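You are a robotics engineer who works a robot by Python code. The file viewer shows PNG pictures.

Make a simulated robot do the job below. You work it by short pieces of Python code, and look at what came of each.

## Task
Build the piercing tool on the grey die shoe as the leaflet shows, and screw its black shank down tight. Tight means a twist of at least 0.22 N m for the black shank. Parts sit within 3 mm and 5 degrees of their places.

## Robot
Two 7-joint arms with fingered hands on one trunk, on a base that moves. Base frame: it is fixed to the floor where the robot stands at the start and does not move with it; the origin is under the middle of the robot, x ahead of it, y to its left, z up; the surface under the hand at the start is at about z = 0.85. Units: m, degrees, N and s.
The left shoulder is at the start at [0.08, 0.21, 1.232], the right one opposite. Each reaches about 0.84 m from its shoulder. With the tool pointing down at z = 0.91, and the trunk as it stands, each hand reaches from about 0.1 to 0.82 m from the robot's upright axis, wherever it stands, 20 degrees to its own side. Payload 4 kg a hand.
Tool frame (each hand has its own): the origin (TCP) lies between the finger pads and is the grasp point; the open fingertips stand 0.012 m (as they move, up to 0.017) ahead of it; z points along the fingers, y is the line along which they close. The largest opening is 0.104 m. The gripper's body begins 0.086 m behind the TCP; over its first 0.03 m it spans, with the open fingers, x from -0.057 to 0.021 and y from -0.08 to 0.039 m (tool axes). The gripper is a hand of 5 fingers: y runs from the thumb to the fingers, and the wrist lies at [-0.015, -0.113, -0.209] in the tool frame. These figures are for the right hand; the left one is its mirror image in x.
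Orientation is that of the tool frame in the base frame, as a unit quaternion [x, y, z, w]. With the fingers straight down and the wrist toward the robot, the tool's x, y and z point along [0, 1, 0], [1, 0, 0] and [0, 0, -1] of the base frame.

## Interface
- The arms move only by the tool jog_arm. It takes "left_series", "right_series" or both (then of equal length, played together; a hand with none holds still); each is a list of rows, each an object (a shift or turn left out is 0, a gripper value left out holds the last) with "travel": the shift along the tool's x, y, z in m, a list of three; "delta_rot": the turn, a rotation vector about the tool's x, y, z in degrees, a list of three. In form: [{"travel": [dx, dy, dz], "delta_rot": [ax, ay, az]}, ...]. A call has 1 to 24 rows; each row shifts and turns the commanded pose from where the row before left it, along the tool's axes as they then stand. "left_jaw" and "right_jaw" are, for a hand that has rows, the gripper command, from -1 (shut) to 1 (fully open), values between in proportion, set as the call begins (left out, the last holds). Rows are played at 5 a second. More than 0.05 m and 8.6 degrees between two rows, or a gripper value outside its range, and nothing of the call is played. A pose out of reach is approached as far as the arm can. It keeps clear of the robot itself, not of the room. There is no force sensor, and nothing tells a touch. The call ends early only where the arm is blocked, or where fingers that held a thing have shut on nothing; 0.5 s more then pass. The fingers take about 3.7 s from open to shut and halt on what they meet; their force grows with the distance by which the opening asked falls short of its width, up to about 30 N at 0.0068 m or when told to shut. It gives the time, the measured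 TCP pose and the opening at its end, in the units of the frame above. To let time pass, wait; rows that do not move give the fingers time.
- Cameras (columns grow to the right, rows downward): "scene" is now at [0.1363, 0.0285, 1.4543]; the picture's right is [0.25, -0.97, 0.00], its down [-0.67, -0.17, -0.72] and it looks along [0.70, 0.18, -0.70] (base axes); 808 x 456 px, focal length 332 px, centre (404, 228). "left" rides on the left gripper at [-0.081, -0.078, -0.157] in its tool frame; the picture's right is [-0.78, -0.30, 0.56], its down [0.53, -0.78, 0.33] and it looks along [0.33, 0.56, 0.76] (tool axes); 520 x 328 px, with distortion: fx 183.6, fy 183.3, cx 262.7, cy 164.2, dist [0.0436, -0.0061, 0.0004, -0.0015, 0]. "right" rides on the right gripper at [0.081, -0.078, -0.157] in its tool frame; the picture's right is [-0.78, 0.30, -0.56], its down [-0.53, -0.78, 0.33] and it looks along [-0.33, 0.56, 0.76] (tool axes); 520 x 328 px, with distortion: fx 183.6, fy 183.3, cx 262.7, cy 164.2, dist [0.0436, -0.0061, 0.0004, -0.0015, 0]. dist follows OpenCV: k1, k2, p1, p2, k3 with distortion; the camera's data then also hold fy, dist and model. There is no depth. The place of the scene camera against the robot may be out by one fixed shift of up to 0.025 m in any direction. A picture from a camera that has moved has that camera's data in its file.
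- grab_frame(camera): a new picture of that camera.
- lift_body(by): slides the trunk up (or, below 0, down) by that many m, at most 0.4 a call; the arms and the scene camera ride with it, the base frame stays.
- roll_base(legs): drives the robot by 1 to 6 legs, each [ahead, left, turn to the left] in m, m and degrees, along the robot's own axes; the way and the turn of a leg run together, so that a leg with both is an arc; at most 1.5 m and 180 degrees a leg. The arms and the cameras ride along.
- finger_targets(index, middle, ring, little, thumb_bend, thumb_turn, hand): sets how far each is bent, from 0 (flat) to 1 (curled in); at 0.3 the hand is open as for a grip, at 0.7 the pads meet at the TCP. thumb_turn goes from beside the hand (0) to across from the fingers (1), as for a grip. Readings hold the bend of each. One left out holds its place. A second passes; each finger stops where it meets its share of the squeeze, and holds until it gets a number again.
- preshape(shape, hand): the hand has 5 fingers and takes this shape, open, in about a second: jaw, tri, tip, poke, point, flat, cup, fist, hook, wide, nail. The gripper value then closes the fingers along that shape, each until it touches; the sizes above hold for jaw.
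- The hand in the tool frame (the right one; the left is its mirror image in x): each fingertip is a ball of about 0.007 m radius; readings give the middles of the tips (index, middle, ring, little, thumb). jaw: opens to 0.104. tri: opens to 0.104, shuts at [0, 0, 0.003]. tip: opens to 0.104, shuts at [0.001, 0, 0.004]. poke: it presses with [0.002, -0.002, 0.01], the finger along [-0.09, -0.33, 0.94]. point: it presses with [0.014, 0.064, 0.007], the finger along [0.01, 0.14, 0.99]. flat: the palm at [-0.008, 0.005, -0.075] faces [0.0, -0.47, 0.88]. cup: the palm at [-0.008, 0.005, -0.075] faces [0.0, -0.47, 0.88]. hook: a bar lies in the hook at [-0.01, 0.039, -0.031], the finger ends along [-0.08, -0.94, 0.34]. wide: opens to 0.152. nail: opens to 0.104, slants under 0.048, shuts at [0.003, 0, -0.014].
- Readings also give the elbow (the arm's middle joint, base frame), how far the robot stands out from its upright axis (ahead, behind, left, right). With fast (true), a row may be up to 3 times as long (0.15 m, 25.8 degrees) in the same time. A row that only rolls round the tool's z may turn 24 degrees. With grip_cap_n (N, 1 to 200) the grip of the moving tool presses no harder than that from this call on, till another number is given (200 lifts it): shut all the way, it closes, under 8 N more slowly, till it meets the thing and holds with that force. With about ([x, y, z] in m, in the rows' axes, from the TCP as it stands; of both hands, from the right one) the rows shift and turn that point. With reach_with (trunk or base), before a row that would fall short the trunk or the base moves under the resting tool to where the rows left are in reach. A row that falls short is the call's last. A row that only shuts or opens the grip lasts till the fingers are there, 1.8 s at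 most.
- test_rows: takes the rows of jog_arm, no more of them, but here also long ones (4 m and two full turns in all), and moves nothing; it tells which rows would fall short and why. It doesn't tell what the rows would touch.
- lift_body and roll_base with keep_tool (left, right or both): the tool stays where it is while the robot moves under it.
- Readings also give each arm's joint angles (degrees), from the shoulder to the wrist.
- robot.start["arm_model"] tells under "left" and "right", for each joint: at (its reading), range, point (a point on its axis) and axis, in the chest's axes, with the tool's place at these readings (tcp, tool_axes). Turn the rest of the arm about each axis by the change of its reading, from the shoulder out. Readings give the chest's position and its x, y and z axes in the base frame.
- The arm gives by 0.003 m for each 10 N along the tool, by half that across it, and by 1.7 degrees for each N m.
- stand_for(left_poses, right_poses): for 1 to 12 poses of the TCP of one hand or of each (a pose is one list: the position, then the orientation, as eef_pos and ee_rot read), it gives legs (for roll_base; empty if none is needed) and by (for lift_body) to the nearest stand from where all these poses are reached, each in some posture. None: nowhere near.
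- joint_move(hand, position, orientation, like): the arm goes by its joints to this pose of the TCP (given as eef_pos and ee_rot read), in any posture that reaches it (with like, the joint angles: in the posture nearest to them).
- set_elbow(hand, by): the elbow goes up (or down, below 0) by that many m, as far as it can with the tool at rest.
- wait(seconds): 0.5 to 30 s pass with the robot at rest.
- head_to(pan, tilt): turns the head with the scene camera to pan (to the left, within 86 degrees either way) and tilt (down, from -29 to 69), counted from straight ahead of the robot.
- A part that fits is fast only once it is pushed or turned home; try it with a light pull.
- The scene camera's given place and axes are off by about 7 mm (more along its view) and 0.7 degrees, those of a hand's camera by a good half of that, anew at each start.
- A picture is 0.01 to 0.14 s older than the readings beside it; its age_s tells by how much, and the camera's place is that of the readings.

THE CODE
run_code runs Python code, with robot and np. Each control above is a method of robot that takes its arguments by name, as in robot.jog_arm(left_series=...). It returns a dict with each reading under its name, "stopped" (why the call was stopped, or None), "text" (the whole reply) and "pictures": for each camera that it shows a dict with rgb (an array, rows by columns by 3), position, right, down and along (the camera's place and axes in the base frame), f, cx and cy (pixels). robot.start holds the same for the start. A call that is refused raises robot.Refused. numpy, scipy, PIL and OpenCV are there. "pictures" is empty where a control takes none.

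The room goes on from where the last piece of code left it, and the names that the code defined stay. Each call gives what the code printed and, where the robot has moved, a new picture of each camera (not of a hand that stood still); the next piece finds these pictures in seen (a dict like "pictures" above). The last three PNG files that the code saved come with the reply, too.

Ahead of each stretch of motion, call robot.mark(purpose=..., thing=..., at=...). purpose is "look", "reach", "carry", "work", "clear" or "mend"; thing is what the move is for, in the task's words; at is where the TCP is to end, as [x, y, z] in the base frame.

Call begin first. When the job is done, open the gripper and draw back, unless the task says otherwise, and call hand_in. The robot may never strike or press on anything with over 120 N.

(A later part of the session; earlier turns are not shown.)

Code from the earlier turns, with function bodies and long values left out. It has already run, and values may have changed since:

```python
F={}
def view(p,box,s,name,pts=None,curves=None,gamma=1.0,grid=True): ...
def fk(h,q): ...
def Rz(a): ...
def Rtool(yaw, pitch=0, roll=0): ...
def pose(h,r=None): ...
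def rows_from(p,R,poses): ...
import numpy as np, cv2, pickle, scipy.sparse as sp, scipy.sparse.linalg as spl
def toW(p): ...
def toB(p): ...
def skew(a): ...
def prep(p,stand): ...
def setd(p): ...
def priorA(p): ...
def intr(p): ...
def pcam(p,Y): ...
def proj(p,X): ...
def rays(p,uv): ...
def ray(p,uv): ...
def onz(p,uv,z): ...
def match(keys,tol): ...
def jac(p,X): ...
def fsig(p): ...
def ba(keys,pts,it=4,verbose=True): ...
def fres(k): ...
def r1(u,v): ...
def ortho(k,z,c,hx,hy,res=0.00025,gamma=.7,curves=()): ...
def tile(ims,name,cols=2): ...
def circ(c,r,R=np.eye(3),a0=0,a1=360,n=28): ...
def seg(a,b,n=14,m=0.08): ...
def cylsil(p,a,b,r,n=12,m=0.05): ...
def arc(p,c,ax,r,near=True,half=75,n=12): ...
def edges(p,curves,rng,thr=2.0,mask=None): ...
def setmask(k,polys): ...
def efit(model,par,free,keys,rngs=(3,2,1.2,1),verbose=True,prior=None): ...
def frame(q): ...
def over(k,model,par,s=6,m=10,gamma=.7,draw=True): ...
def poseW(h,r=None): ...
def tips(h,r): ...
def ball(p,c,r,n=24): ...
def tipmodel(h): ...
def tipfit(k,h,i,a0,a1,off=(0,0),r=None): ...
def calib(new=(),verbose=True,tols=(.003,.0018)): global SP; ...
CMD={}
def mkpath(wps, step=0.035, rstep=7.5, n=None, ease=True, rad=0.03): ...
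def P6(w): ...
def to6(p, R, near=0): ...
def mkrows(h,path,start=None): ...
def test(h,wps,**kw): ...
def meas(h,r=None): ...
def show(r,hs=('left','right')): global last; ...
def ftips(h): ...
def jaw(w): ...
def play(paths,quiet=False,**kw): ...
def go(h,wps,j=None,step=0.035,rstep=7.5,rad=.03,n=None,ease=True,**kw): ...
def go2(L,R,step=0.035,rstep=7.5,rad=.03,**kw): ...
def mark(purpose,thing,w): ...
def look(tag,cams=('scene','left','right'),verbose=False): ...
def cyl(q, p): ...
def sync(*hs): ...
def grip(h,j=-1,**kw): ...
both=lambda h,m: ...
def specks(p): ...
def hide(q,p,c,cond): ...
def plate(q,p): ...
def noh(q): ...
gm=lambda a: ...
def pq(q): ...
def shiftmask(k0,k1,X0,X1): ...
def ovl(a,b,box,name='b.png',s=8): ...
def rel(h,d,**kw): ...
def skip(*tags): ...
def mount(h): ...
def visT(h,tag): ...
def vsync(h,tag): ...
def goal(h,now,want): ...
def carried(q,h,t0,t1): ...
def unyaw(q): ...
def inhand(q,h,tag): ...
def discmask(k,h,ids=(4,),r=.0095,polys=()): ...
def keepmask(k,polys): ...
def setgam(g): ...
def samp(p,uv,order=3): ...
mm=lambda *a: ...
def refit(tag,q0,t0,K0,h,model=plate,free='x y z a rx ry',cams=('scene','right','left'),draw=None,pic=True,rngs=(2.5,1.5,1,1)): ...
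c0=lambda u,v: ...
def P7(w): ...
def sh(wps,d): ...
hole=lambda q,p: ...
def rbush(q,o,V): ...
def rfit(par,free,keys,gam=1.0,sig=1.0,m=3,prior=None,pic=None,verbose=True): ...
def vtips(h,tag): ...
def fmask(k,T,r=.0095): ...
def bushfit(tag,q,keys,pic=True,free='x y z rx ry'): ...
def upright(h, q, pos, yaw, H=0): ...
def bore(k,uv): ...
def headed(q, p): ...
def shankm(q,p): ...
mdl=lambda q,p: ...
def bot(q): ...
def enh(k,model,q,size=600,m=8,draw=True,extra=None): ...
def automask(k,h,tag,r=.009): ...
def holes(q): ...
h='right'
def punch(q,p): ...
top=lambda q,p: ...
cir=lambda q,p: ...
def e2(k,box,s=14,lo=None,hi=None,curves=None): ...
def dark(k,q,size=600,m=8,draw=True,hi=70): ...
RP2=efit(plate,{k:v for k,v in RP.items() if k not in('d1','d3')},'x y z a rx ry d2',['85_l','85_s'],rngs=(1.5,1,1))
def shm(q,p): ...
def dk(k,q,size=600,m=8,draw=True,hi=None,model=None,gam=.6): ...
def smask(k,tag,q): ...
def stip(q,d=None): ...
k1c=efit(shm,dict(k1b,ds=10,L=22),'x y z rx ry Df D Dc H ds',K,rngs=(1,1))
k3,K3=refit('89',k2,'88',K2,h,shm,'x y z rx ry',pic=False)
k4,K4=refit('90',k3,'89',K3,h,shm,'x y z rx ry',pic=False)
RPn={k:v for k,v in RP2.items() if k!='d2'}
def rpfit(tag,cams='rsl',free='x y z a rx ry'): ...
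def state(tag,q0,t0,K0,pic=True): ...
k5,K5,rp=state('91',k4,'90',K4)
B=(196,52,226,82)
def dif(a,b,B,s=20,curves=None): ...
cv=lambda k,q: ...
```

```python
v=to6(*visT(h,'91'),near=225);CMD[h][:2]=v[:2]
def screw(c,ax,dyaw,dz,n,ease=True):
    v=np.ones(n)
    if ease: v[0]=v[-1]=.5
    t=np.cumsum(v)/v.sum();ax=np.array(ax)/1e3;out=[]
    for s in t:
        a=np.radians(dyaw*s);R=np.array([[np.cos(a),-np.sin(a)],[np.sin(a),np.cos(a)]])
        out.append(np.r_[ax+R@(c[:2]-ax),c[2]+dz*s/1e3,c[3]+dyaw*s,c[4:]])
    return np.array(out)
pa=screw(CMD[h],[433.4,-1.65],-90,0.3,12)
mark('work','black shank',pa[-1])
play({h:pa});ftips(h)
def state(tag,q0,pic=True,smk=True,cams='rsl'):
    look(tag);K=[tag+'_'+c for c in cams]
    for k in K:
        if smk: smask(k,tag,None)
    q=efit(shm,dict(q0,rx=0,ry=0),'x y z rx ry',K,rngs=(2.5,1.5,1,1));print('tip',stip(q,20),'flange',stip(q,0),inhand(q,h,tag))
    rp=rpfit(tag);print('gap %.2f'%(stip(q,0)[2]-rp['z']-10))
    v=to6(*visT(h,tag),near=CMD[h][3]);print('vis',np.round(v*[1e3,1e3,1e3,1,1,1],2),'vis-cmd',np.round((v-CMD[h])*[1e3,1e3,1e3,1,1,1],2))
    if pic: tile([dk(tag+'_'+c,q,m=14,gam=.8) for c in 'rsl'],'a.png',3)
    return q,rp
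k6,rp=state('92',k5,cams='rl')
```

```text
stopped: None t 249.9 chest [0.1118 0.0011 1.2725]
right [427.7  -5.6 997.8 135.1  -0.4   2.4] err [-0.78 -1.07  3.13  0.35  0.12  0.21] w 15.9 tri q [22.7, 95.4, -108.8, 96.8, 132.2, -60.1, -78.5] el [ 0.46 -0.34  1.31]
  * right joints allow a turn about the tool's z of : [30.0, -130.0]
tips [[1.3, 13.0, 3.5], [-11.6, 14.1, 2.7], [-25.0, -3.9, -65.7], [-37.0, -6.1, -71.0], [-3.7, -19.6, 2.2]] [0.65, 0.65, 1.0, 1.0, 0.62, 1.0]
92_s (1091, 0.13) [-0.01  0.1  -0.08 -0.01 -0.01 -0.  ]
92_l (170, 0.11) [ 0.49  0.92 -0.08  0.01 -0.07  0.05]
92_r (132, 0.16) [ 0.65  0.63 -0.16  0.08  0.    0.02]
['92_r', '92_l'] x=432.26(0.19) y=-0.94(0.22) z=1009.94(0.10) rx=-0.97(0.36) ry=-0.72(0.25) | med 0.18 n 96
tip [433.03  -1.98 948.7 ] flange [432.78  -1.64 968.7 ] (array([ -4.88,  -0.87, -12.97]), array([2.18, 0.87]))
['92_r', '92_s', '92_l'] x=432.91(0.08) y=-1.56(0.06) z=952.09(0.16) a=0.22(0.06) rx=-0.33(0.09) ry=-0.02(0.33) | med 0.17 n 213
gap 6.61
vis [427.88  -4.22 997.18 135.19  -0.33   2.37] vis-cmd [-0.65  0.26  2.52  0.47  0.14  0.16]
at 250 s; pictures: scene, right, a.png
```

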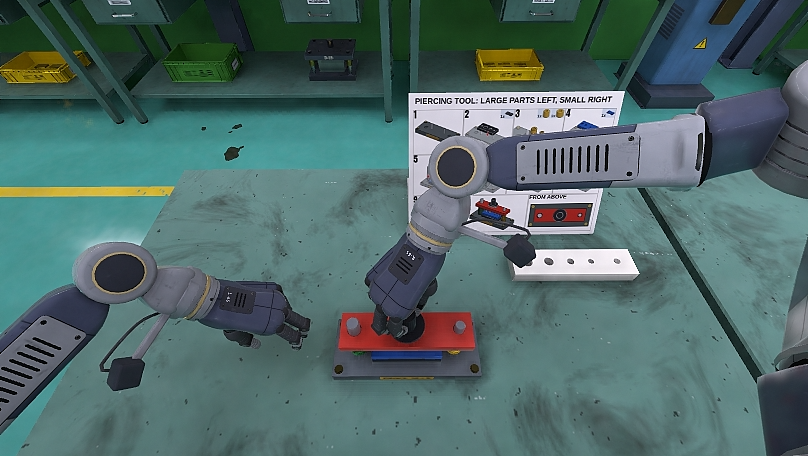

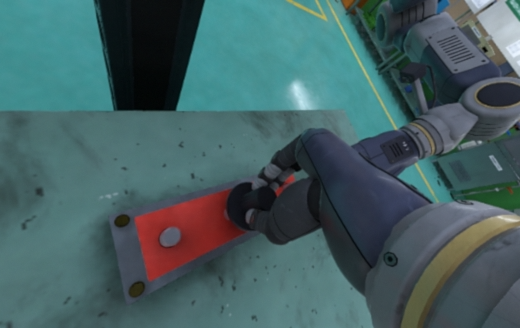

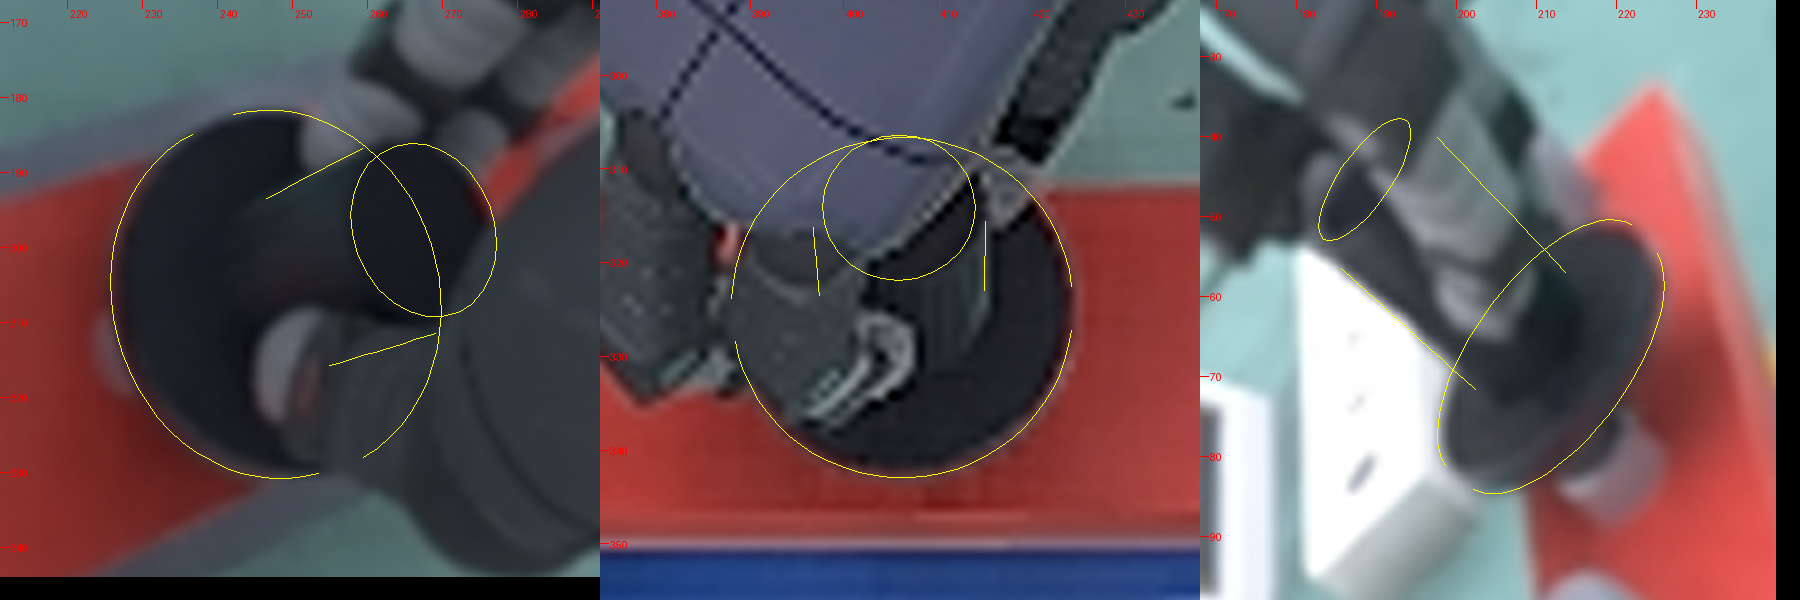

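```python
pa=screw(CMD[h],[433.4,-1.65],-85,-0.3,12)
print(robot.test_rows(right_series=mkrows(h,pa))['text'].split('\n')[0])
mark('work','black shank',pa[-1])
play({h:pa});ftips(h)
k7,rp=state('93',k5,cams='rl')
```

```text
every row is in reach
stopped: None t 253.5 chest [0.1115 0.0011 1.2722]
right [430.1   2.9 996.9  50.   -0.    2.2] err [-0.08 -0.09  2.53  0.25  0.44 -0.  ] w 15.9 tri q [38.6, 59.7, -95.6, 128.5, 41.3, -73.7, 39.0] el [ 0.38 -0.39  1.12]
  * right joints allow a turn about the tool's z of : [50.0, -220.0]
tips [[1.3, 13.0, 3.5], [-11.6, 14.1, 2.7], [-25.0, -3.9, -65.7], [-37.0, -6.1, -71.0], [-3.7, -19.6, 2.2]] [0.65, 0.65, 1.0, 1.0, 0.62, 1.0]
93_s (951, 0.15) [-0.09 -0.11  0.02  0.01 -0.01  0.  ]
93_l (167, 0.14) [ 0.43  0.89 -0.1   0.01 -0.08  0.04]
93_r (171, 0.17) [ 0.59 -0.23 -0.15  0.14 -0.03  0.1 ]
['93_r', '93_l'] x=432.13(0.16) y=-0.94(0.20) z=1009.54(0.09) rx=-0.99(0.25) ry=-0.70(0.23) | med 0.12 n 115
tip [432.88  -1.99 948.3 ] flange [432.64  -1.65 968.29] (array([ -3.8 ,  -0.86, -12.77]), array([3.39, 0.3 ]))
['93_r', '93_s', '93_l'] x=432.68(0.07) y=-1.66(0.09) z=951.88(0.13) a=0.28(0.05) rx=-0.06(0.07) ry=-0.65(0.21) | med 0.17 n 264
gap 6.41
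vis [429.39   2.47 996.93  50.11  -0.     2.22] vis-cmd [-0.76 -0.48  2.56  0.39  0.47  0.02]
at 253 s; pictures: scene, right, a.png
```

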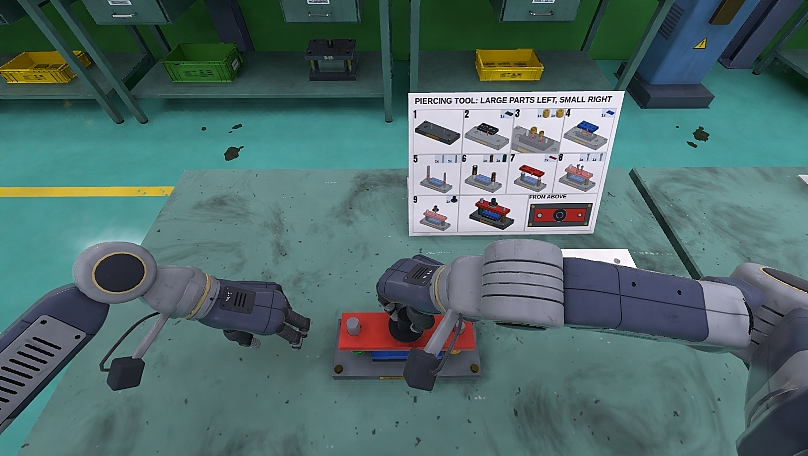

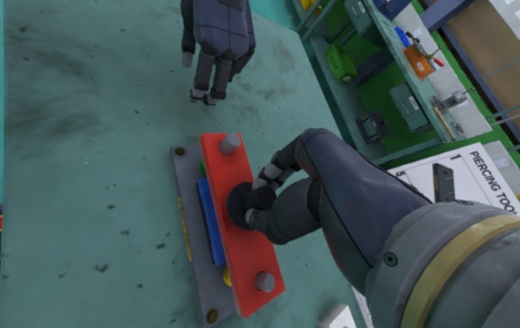

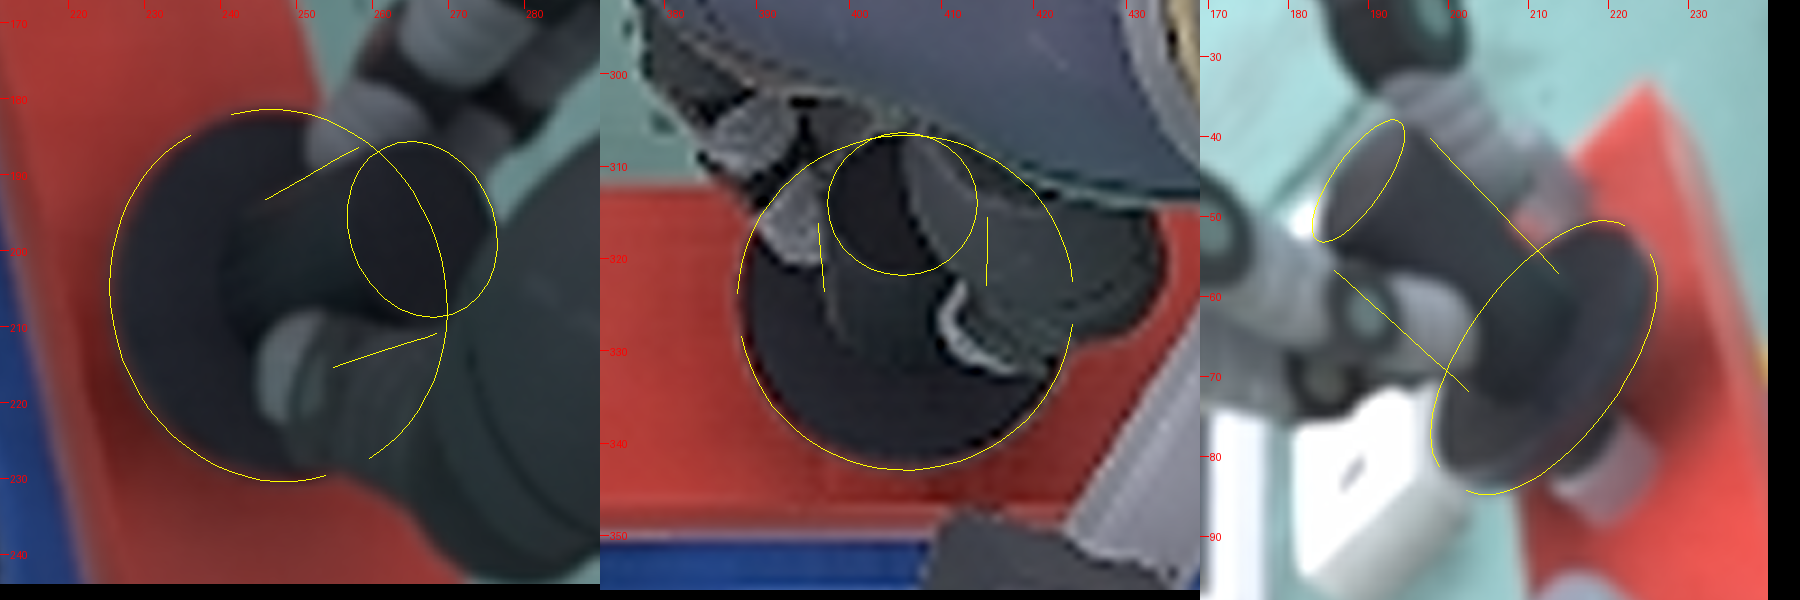

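```python
def flarc(q,p):
    c,R=frame(q);ax=R[:,2];return [arc(p,c-ax*q['H']/1e3,ax,q['Df']/2e3,half=95,n=60)]
def topc(q,p):
    c,R=frame(q);return [circ(c,q['Dc']/2e3,R)]
def lz(tag,q=None,ref='91_l'):
    p=dict(F[tag+'_l']);p.pop('mask',None);p['R']=F[ref]['R'];p['t']=F[ref]['t'];F['tmp']=p
    q=dict(q or k5,rx=0,ry=0,y=-1.65)
    a=efit(flarc,q,'x z',['tmp'],rngs=(2,1,1),verbose=False);b=efit(topc,a,'x z',['tmp'],rngs=(1.5,1,1),verbose=False);r=efit(plate,dict(RPn,rx=0,ry=0),'x y z a',['tmp'],rngs=(2,1,1),verbose=False);del F['tmp']
    print(tag,'flange x %.2f z %.2f | top x %.2f z %.2f | plate x %.2f y %.2f z %.2f a %.2f'%(a['x'],a['z']-a['H'],b['x'],b['z'],r['x'],r['y'],r['z'],r['a']));return a
for t in ('90','91','92','93'): lz(t)
B=(178,32,234,92)
tile([dif('92_l','91_l',B,11),dif('93_l','91_l',B,11),dif('93_l','92_l',B,11)],'a.png',3)
```

```text
90 flange x 433.34 z 969.86 | top x 432.45 z 1011.21 | plate x 433.55 y -1.91 z 951.17 a 0.45
91 flange x 433.53 z 968.79 | top x 432.95 z 1009.72 | plate x 433.93 y -2.57 z 951.10 a 0.40
92 flange x 433.07 z 967.94 | top x 432.57 z 1009.47 | plate x 433.43 y -1.43 z 951.15 a 0.43
93 flange x 432.44 z 967.90 | top x 432.22 z 1008.92 | plate x 433.39 y -1.92 z 951.15 a 0.39
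at 253 s; pictures: a.png
```

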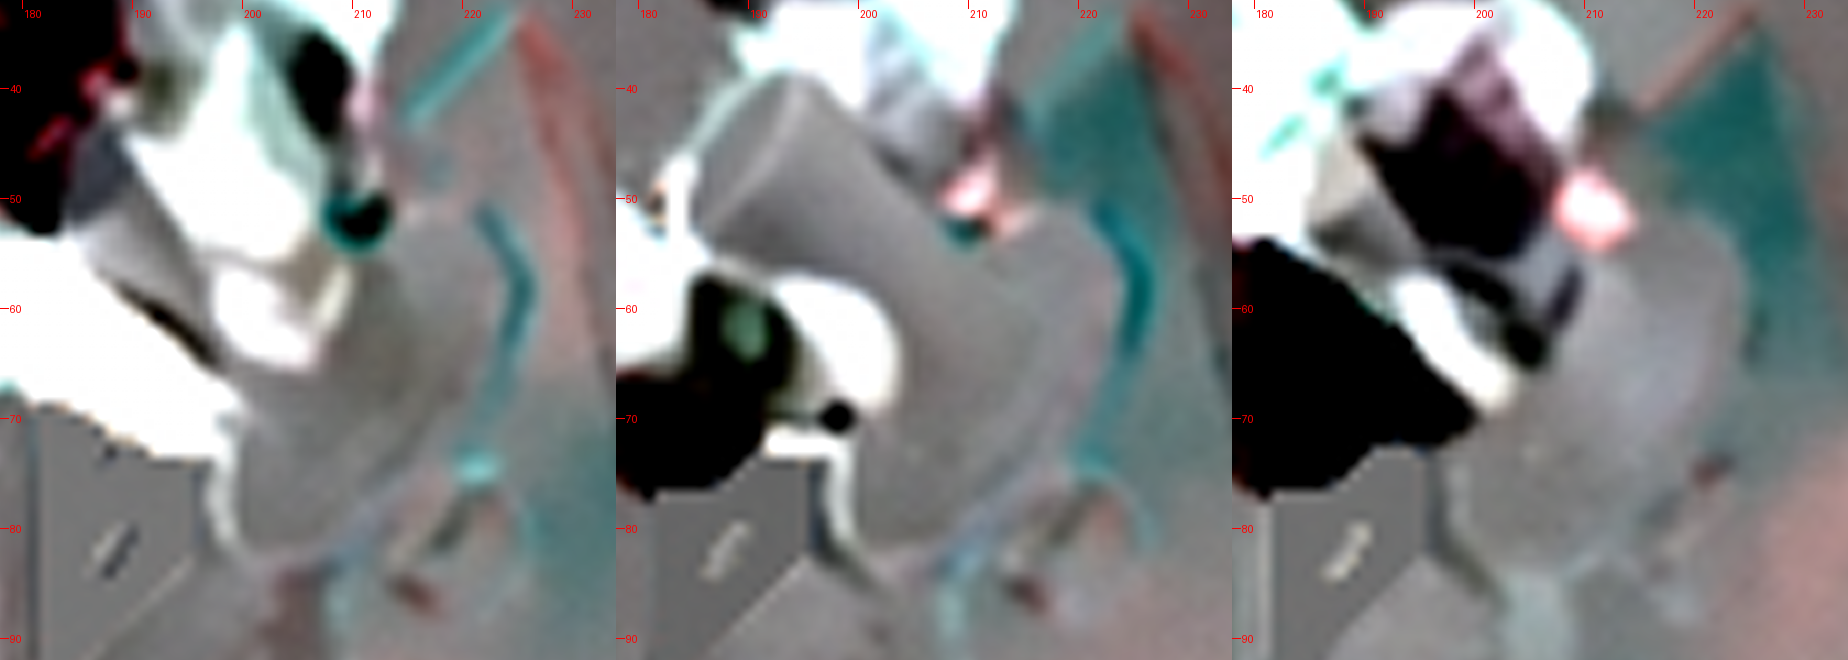

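```python
rel(h,[0,0,4.6],n=2);ftips(h)
k8,rp=state('94',k7,cams='rl');lz('94')
```

```text
stopped: None t 254.2 chest [0.1123 0.0011 1.272 ]
right [429.2   0.5 998.1  50.1  -0.4   2.1] err [-0.96 -2.43 -0.87  0.37  0.11 -0.06] w 15.8 tri q [38.2, 59.8, -95.2, 128.6, 41.7, -74.3, 39.0] el [ 0.38 -0.39  1.12]
  * right joints allow a turn about the tool's z of : [50.0, -220.0]
tips [[1.3, 13.0, 3.5], [-11.6, 14.1, 2.7], [-25.0, -3.9, -65.7], [-37.0, -6.1, -71.0], [-3.7, -19.1, 2.7]] [0.65, 0.65, 1.0, 1.0, 0.62, 1.0]
94_s (942, 0.13) [-0.06  0.   -0.02  0.   -0.01  0.  ]
94_l (162, 0.12) [ 0.56  0.83 -0.05  0.01 -0.06  0.04]
94_r (179, 0.2) [-1.31  1.3   0.87  0.05 -0.01 -0.05]
['94_r', '94_l'] x=431.40(0.20) y=-1.38(0.19) z=1009.51(0.09) rx=-1.00(0.26) ry=-0.91(0.29) | med 0.13 n 116
tip [432.37  -2.46 948.28] flange [432.05  -2.11 968.27] (array([ -3.44,  -1.03, -12.3 ]), array([ 3.5 , -0.17]))
['94_r', '94_s', '94_l'] x=432.00(0.07) y=-2.11(0.09) z=952.07(0.12) a=-0.05(0.06) rx=0.00(0.09) ry=-0.98(0.22) | med 0.20 n 263
gap 6.20
vis [429.02   1.85 997.35  50.1   -0.35   2.17] vis-cmd [-1.13 -1.11 -1.62  0.38  0.12 -0.04]
94 flange x 431.81 z 967.91 | top x 431.32 z 1009.03 | plate x 432.54 y -2.08 z 951.17 a -0.00
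at 254 s; pictures: scene, a.png
```

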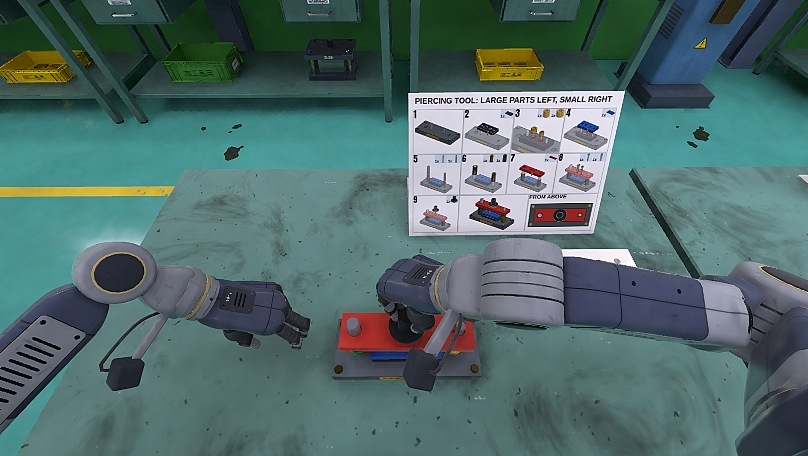

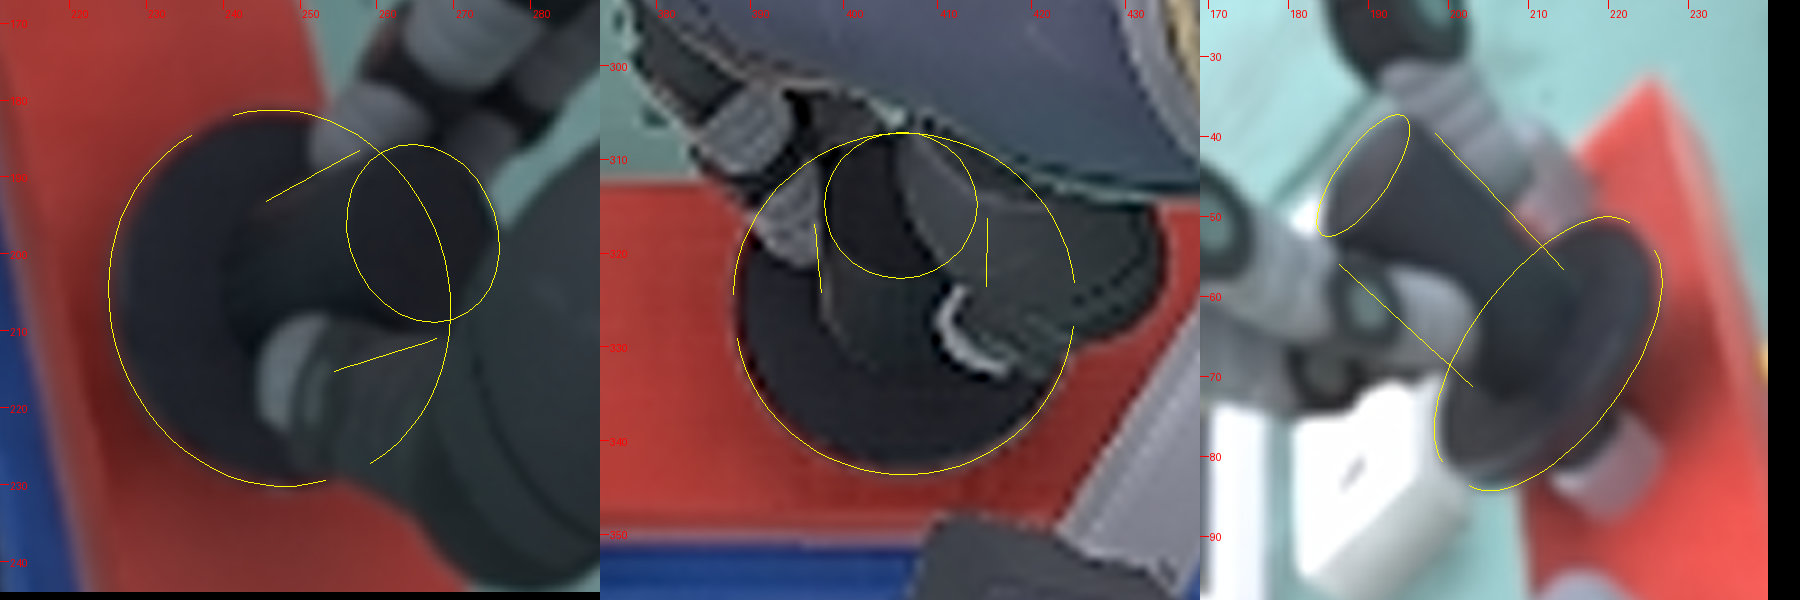

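```python
c=CMD[h].copy()
a=mm(432.9,-1.6,996.0,58)
def rollpath(c,dy,step):
    n=int(np.ceil(abs(dy)/step))+1;v=np.ones(n);v[0]=v[-1]=.5;t=np.cumsum(v)/v.sum()
    return np.array([c+mm(0,0,0,dy*s) for s in t])
pa=np.vstack([c,mkpath([c,a],n=2,ease=False),rollpath(a,250-58,18)])
rows=mkrows(h,pa);print(rows[0],rows[5])
def clean(rows):
    out=[]
    for r in rows:
        t=[0. if abs(x)<2e-6 else float(x) for x in r['travel']];d=[0. if abs(x)<2e-4 else float(x) for x in r['delta_rot']];out.append(dict(travel=t,delta_rot=d))
    return out
_mk=mkrows if '_mk' not in globals() else _mk
mkrows=lambda h,path,start=None: clean(_mk(h,path,start))
t=robot.test_rows(right_series=mkrows(h,pa))['text'].split('\n')[0];print(t)
assert t.startswith('every row')
mark('work','black shank',pa[-1])
play({h:pa},right_jaw=jaw(.046));ftips(h)
k9,rp=state('95',k7,cams='rl');lz('95')
```

```text
{'travel': [0.0, 0.0, 0.0], 'delta_rot': [0.0, 0.0, 0.0]} {'travel': [0.0, 0.0, 0.0], 'delta_rot': [0.0, 0.0, -17.454545454545457]}
every row is in reach
stopped: None t 258.5 chest [0.1116 0.0018 1.2728]
right [431.9  -3.1 996.1 250.2   0.2  -0.1] err [-1.   -1.46  0.1   0.22  0.23 -0.12] w 46.5 tri q [-10.1, 93.3, -107.6, 83.5, 109.4, -107.4, -157.9] el [ 0.49 -0.18  1.3 ]
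  * right joints allow a turn about the tool's z of : [150.0, -20.0]
tips [[9.1, 29.5, 4.2], [-8.6, 30.0, 3.6], [-25.0, -6.1, -56.3], [-35.9, -8.1, -61.6], [-0.6, -31.5, 3.2]] [0.52, 0.52, 0.95, 0.96, 0.51, 1.0]
95_s (688, 0.13) [ 0.01  0.11  0.05 -0.   -0.   -0.01]
95_l (170, 0.14) [ 0.46  0.8  -0.05  0.02 -0.06  0.04]
95_r (172, 0.17) [ 0.28  0.04  0.07  0.03 -0.01 -0.09]
['95_r', '95_l'] x=432.46(0.10) y=-2.38(0.14) z=1009.04(0.09) rx=-0.09(0.20) ry=-0.02(0.22) | med 0.16 n 129
tip [432.48  -2.47 947.78] flange [432.48  -2.44 967.78] (array([  0.65,   0.17, -12.29]), array([-0.26,  0.12]))
['95_r', '95_s', '95_l'] x=432.43(0.06) y=-1.95(0.06) z=951.91(0.08) a=-0.09(0.05) rx=0.02(0.06) ry=0.16(0.24) | med 0.16 n 258
gap 5.87
vis [431.85  -2.02 996.75 250.16   0.2   -0.2 ] vis-cmd [-1.05 -0.42  0.75  0.16  0.2  -0.2 ]
95 flange x 432.42 z 967.91 | top x 432.19 z 1008.80 | plate x 432.97 y -2.19 z 951.10 a 0.01
at 259 s; pictures: scene, right, a.png
```

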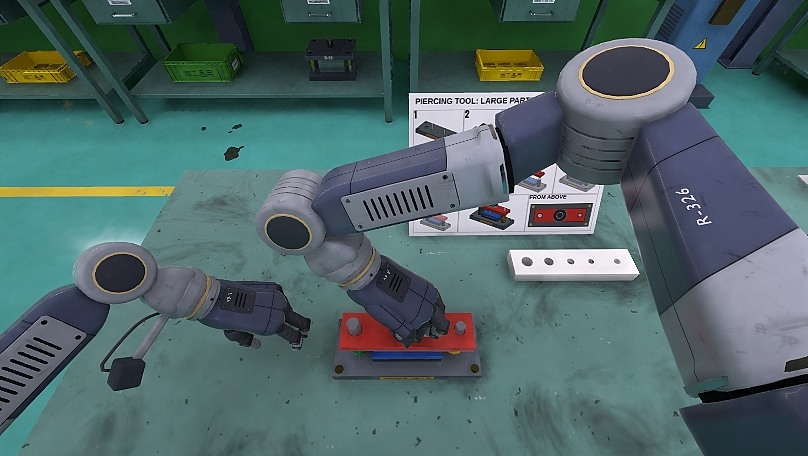

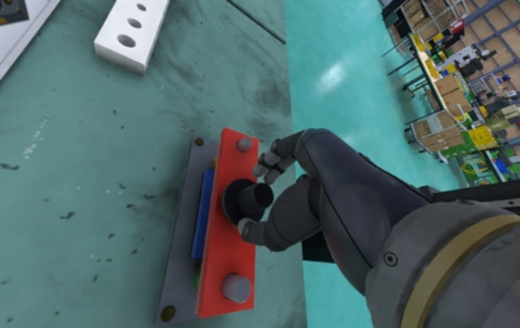

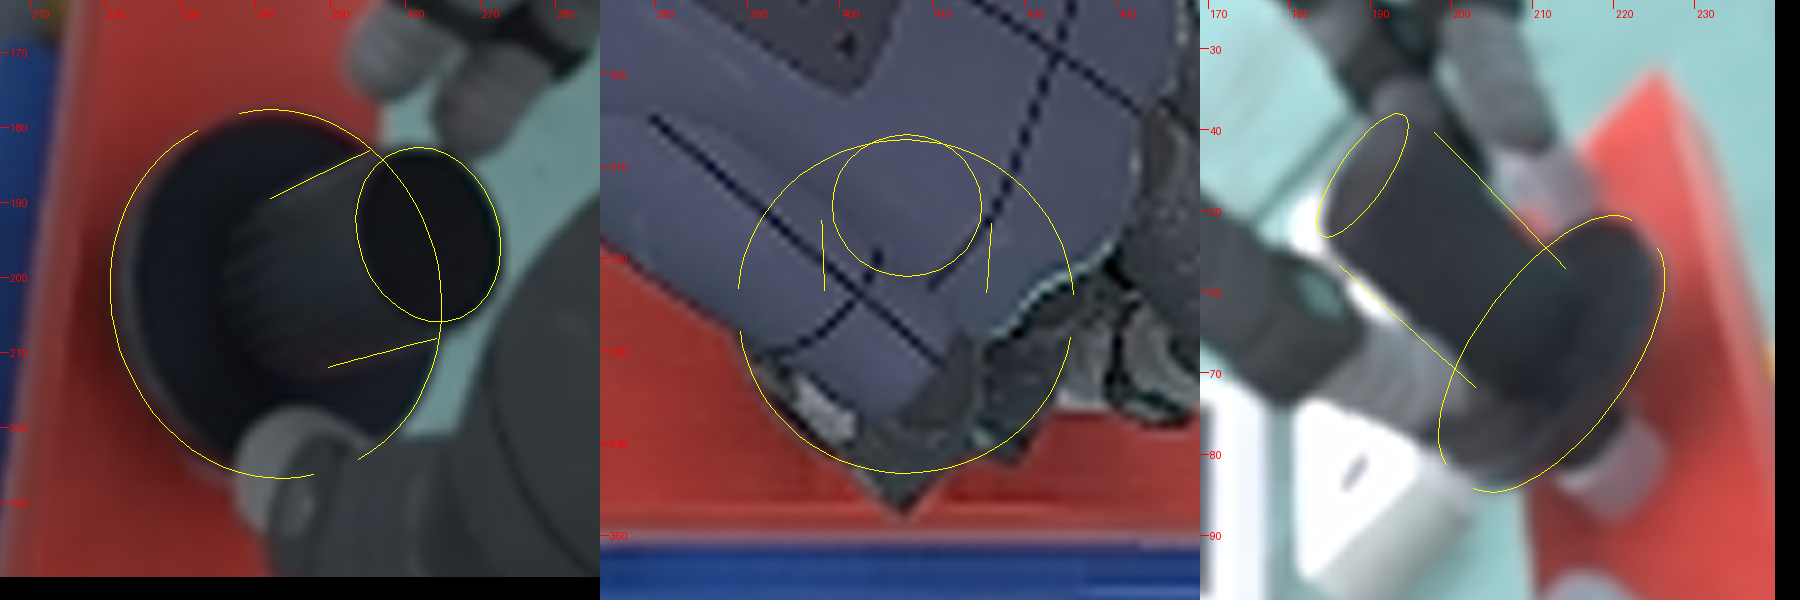

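```python
def stroke(dy=-192,dz=-.8,cap=16,step=12.5,quiet=False):
    c=CMD[h].copy();pa=rollpath(c,dy,step);pa[:,2]+=dz/2e3;pa[-1,2]+=dz/2e3
    mark('work','black shank',pa[-1]);play({h:np.vstack([c,pa])},right_jaw=-1,grip_cap_n=cap,quiet=quiet);ftips(h)
def back(yaw=250,w=.044,step=18,quiet=False):
    c=CMD[h].copy();pa=rollpath(c,yaw-c[3],step)
    mark('work','black shank',pa[-1]);play({h:np.vstack([c,pa])},right_jaw=jaw(w),quiet=quiet)
stroke()
k10,rp=state('96',k9,cams='rl');lz('96')
```

```text
stopped: None t 264.0 chest [0.1106 0.0001 1.2741]
right [431.8  -2.8 995.7  58.2   0.1   0.5] err [-1.12 -1.21  0.5   0.16  0.07  0.47] w 17.0 tri q [35.6, 86.6, -107.7, 127.4, 49.1, -49.6, 48.1] el [ 0.42 -0.4   1.26]
  * right joints allow a turn about the tool's z of : [120.0, -20.0]
tips [[9.2, 14.9, 4.7], [-8.6, 14.2, 4.2], [-25.4, -4.9, -64.7], [-37.5, -6.4, -71.2], [1.1, -18.6, 2.3]] [0.63, 0.65, 1.0, 1.0, 0.61, 1.0]
96_s (878, 0.14) [ 0.04  0.07  0.03 -0.    0.   -0.  ]
96_l (169, 0.12) [ 0.46  0.73 -0.05  0.02 -0.07  0.04]
96_r (158, 0.18) [-0.69 -1.33 -0.93  0.02  0.05  0.07]
['96_r', '96_l'] x=430.15(0.19) y=-1.43(0.15) z=1008.89(0.08) rx=-0.75(0.22) ry=-1.54(0.26) | med 0.13 n 112
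tip [431.8   -2.23 947.66] flange [431.26  -1.97 967.65] (array([  1.43,  -0.01, -12.96]), array([ 2.11, -0.02]))
['96_r', '96_s', '96_l'] x=431.43(0.08) y=-2.04(0.09) z=952.11(0.14) a=-0.13(0.06) rx=-0.09(0.08) ry=-1.43(0.22) | med 0.20 n 260
gap 5.54
vis [431.31  -2.1  995.92  58.27   0.15   0.4 ] vis-cmd [-1.59 -0.5   0.72  0.27  0.15  0.4 ]
96 flange x 430.73 z 967.28 | top x 430.07 z 1008.37 | plate x 432.02 y -2.07 z 951.38 a -0.05
at 264 s; pictures: scene, right, a.png
```

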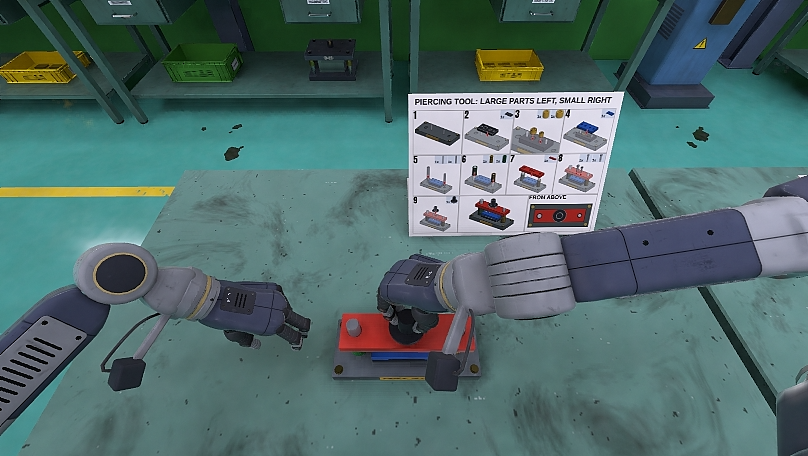

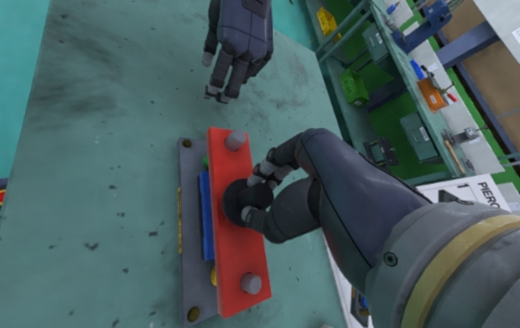

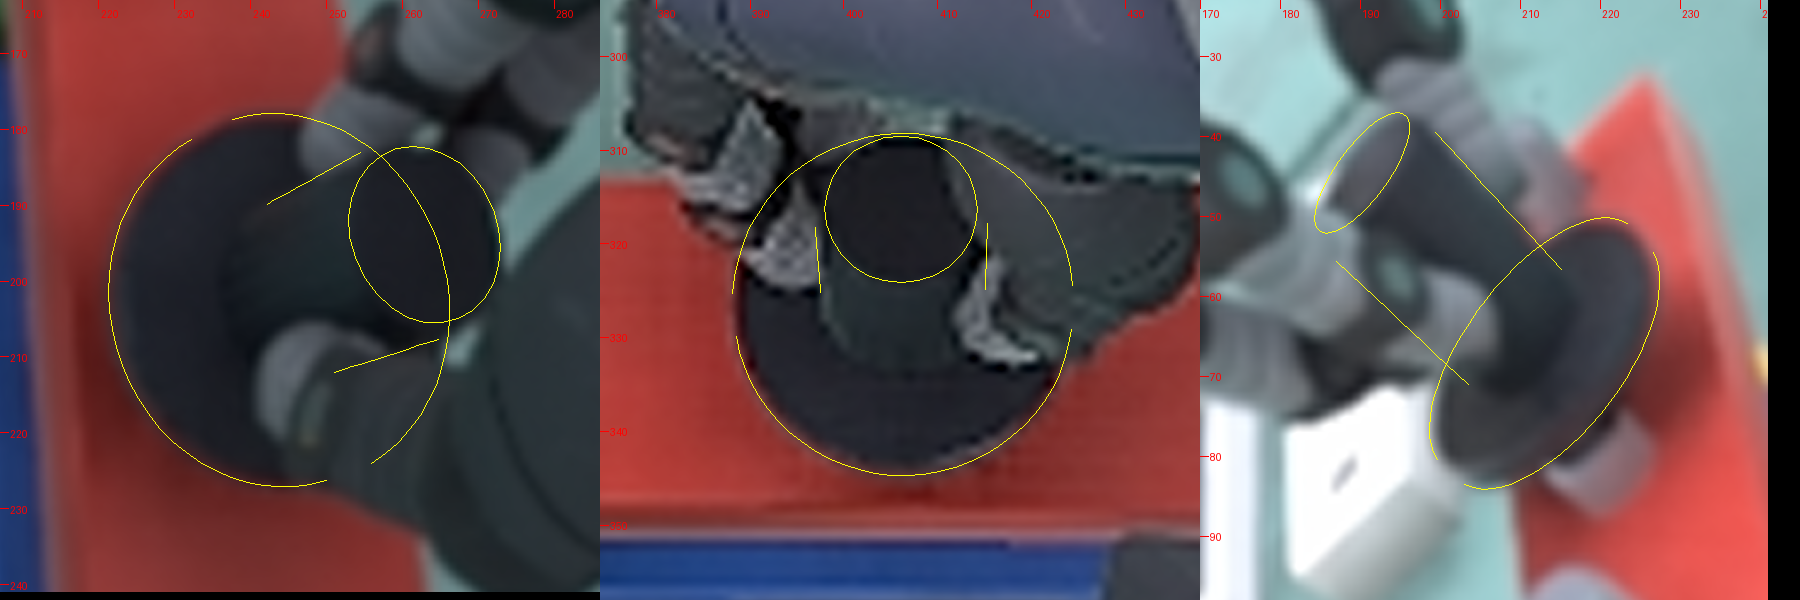

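```python
def back(yaw=250,w=.044,step=18,quiet=False,d=(0,0,0)):
    c=CMD[h].copy();pa=rollpath(c+mm(*d),yaw-c[3],step);pa[0,3]=min(pa[0,3],c[3]+8.5)
    mark('work','black shank',pa[-1]);play({h:np.vstack([c,pa])},right_jaw=jaw(w),quiet=quiet)
back(d=(1.3,.3,-.3));stroke();back();stroke();back()
k11,rp=state('97',dict(k9,z=k9['z']-2.2),cams='rl');lz('97',k11)
```

```text
stopped: None t 268.2 chest [ 0.1125 -0.0001  1.2776]
right [432.8  -2.2 996.4 250.1   0.1  -0.1] err [-1.44 -0.91  1.5   0.1   0.11 -0.12] w 44.7 tri q [-10.1, 91.8, -107.3, 83.1, 107.8, -107.5, -157.8] el [ 0.49 -0.18  1.29]
  * right joints allow a turn about the tool's z of : [150.0, -20.0]
stopped: None t 273.7 chest [ 0.1115 -0.0006  1.2781]
right [432.4  -0.9 994.1  58.1  -0.1   0.2] err [-1.8   0.4  -0.    0.05 -0.14  0.22] w 15.9 tri q [36.5, 81.6, -106.3, 126.7, 48.3, -53.0, 44.4] el [ 0.42 -0.4   1.24]
  * right joints allow a turn about the tool's z of : [120.0, -20.0]
tips [[9.1, 14.3, 4.4], [-10.2, 14.5, 3.7], [-24.7, -3.9, -65.7], [-36.8, -5.4, -69.5], [0.7, -18.1, 2.7]] [0.64, 0.64, 1.0, 1.0, 0.62, 1.0]
stopped: None t 277.9 chest [0.1107 0.0004 1.2819]
right [431.9  -2.1 993.8 250.2   0.2  -0.2] err [-2.26 -0.82 -0.3   0.22  0.23 -0.23] w 43.0 tri q [-10.2, 90.5, -107.2, 82.6, 106.7, -107.5, -157.9] el [ 0.49 -0.18  1.29]
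  * right joints allow a turn about the tool's z of : [160.0, -20.0]
stopped: None t 283.3 chest [0.1114 0.0003 1.284 ]
right [431.8  -2.6 993.3  58.2   0.2   0.3] err [-2.44 -1.28 -0.    0.16  0.21  0.25] w 18.0 tri q [35.9, 83.7, -109.6, 126.3, 46.1, -49.5, 47.5] el [ 0.42 -0.4   1.26]
  * right joints allow a turn about the tool's z of : [120.0, -20.0]
tips [[9.4, 15.0, 4.1], [-8.7, 15.7, 3.4], [-25.0, -4.5, -65.4], [-36.8, -5.4, -70.8], [-0.8, -17.5, 3.1]] [0.63, 0.64, 1.0, 1.0, 0.62, 1.0]
stopped: None t 287.7 chest [0.112  0.0003 1.2835]
right [432.2  -1.8 994.  250.2  -0.   -0.3] err [-2.03 -0.48  0.7   0.22 -0.   -0.34] w 43.7 tri q [-10.0, 90.3, -106.7, 82.7, 106.4, -107.7, -157.8] el [ 0.49 -0.18  1.29]
  * right joints allow a turn about the tool's z of : [160.0, -20.0]
97_s (635, 0.16) [-0.08  0.14 -0.04 -0.01  0.    0.  ]
97_l (162, 0.15) [ 0.42  0.83 -0.04  0.01 -0.06  0.04]
97_r (192, 0.19) [-0.89  0.46 -0.34 -0.1   0.02  0.13]
['97_r', '97_l'] x=432.74(0.12) y=-1.49(0.26) z=1006.91(0.14) rx=-0.36(0.30) ry=0.24(0.24) | med 0.22 n 128
tip [432.48  -1.88 945.66] flange [432.57  -1.75 965.66] (array([  0.08,   0.75, -13.09]), array([-0.2 , -0.49]))
['97_r', '97_s', '97_l'] x=432.65(0.05) y=-1.49(0.06) z=951.88(0.08) a=-0.20(0.05) rx=-0.05(0.07) ry=-0.20(0.22) | med 0.17 n 261
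gap 3.78
vis [432.85  -0.72 993.82 250.2   -0.07  -0.31] vis-cmd [-1.35  0.58  0.52  0.2  -0.07 -0.31]
97 flange x 432.73 z 965.77 | top x 432.07 z 1006.36 | plate x 432.97 y -2.55 z 951.21 a -0.09
at 288 s; pictures: scene, right, a.png
```

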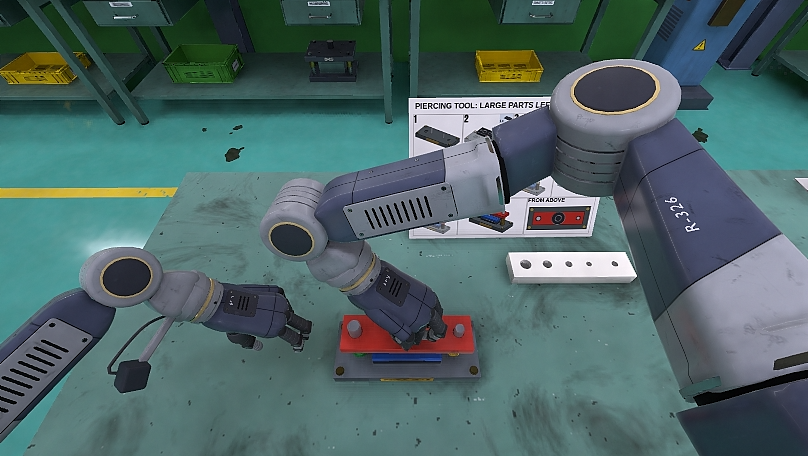

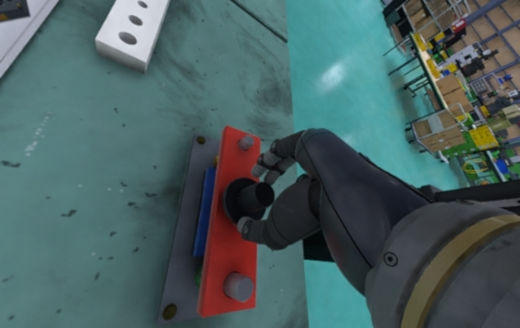

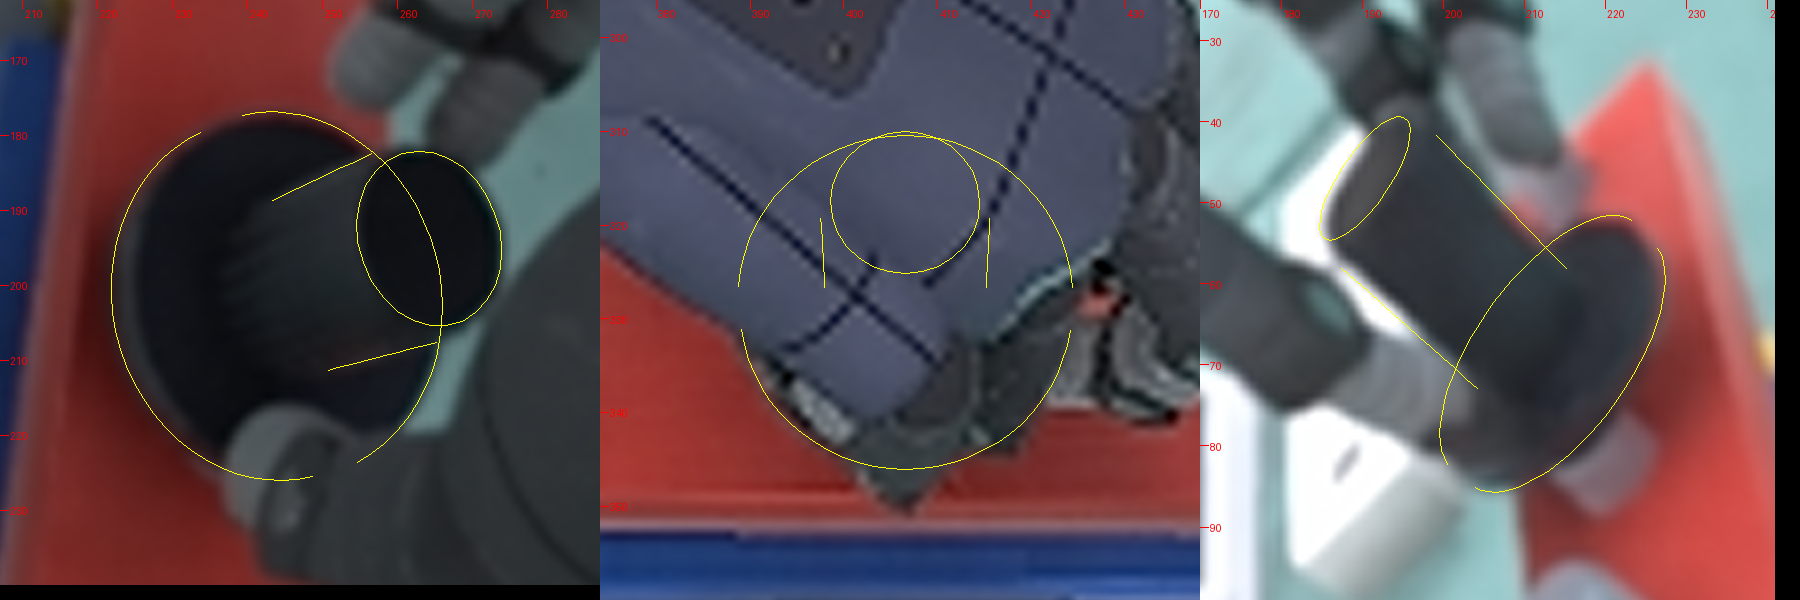

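```python
for i in range(3):
    stroke(dz=-.7)
    if i<2: back()
k12,rp=state('98',dict(k11,z=k11['z']-2.2),cams='rl');lz('98',k12)
```

```text
stopped: None t 293.1 chest [ 0.1113 -0.0003  1.2831]
right [433.   -1.3 992.7  58.2   0.3   0.3] err [-1.22 -0.03  0.1   0.16  0.32  0.26] w 17.2 tri q [35.5, 85.0, -110.3, 126.4, 45.6, -48.5, 49.1] el [ 0.42 -0.4   1.26]
  * right joints allow a turn about the tool's z of : [120.0, -20.0]
tips [[9.2, 15.4, 5.6], [-9.2, 15.2, 4.4], [-24.8, -3.4, -66.5], [-37.3, -5.7, -70.3], [0.0, -18.2, 3.1]] [0.63, 0.64, 1.0, 1.0, 0.62, 1.0]
stopped: None t 297.5 chest [0.112  0.0015 1.2835]
right [432.9  -1.5 992.8 250.    0.2  -0.1] err [-1.29 -0.22  0.2  -0.01  0.23 -0.12] w 42.9 tri q [-10.7, 91.9, -109.1, 82.6, 108.4, -106.0, -158.3] el [ 0.48 -0.17  1.3 ]
  * right joints allow a turn about the tool's z of : [160.0, -20.0]
stopped: None t 303.1 chest [ 0.1101 -0.0011  1.2837]
right [433.3  -1.1 992.2  57.9   0.1   0. ] err [-0.93  0.18  0.3  -0.06  0.11  0.01] w 17.5 tri q [37.0, 79.3, -107.4, 126.3, 45.7, -53.4, 44.1] el [ 0.41 -0.41  1.23]
  * right joints allow a turn about the tool's z of : [120.0, -210.0]
tips [[8.4, 15.5, 3.5], [-7.7, 15.2, 4.8], [-25.7, -4.9, -66.9], [-36.8, -5.0, -71.0], [0.4, -18.0, 2.3]] [0.64, 0.63, 1.0, 1.0, 0.62, 1.0]
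stopped: None t 307.2 chest [0.1111 0.0004 1.2785]
right [433.2  -1.4 992.3 250.3  -0.   -0.3] err [-1.03 -0.1   0.4   0.33 -0.   -0.34] w 43.5 tri q [-10.6, 92.7, -108.7, 82.9, 108.9, -106.2, -158.5] el [ 0.49 -0.18  1.3 ]
  * right joints allow a turn about the tool's z of : [160.0, -20.0]
stopped: None t 312.5 chest [ 0.111  -0.0006  1.2772]
right [433.1  -1.7 992.4  58.    0.1   0.1] err [-1.14 -0.38  1.2   0.05  0.1   0.13] w 18.2 tri q [35.8, 84.3, -108.4, 126.9, 47.1, -50.5, 47.6] el [ 0.42 -0.4   1.25]
  * right joints allow a turn about the tool's z of : [120.0, -20.0]
tips [[9.1, 15.9, 3.8], [-7.8, 16.3, 4.1], [-24.4, -4.6, -65.8], [-36.9, -5.9, -70.3], [0.5, -17.7, 3.4]] [0.63, 0.63, 1.0, 1.0, 0.62, 1.0]
98_s (904, 0.13) [ 0.02 -0.06 -0.02  0.    0.   -0.  ]
98_l (167, 0.13) [ 0.53  0.77 -0.03  0.02 -0.04  0.03]
98_r (160, 0.17) [ 1.21 -0.11 -0.5  -0.02 -0.05 -0.11]
['98_r', '98_l'] x=432.07(0.17) y=-0.98(0.17) z=1004.91(0.08) rx=-0.86(0.23) ry=-0.85(0.24) | med 0.11 n 110
tip [432.97  -1.9  943.67] flange [432.68  -1.6  963.66] (array([  1.07,   1.17, -13.18]), array([1.24, 0.35]))
['98_r', '98_s', '98_l'] x=432.58(0.07) y=-1.78(0.08) z=952.16(0.12) a=-0.34(0.05) rx=0.03(0.07) ry=-0.76(0.21) | med 0.18 n 262
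gap 1.50
vis [432.35  -2.52 991.72  58.01   0.08   0.07] vis-cmd [-1.85 -1.22  0.52  0.01  0.08  0.07]
98 flange x 432.92 z 962.93 | top x 432.17 z 1004.12 | plate x 433.37 y -2.01 z 951.13 a -0.19
at 313 s; pictures: scene, right, a.png
```

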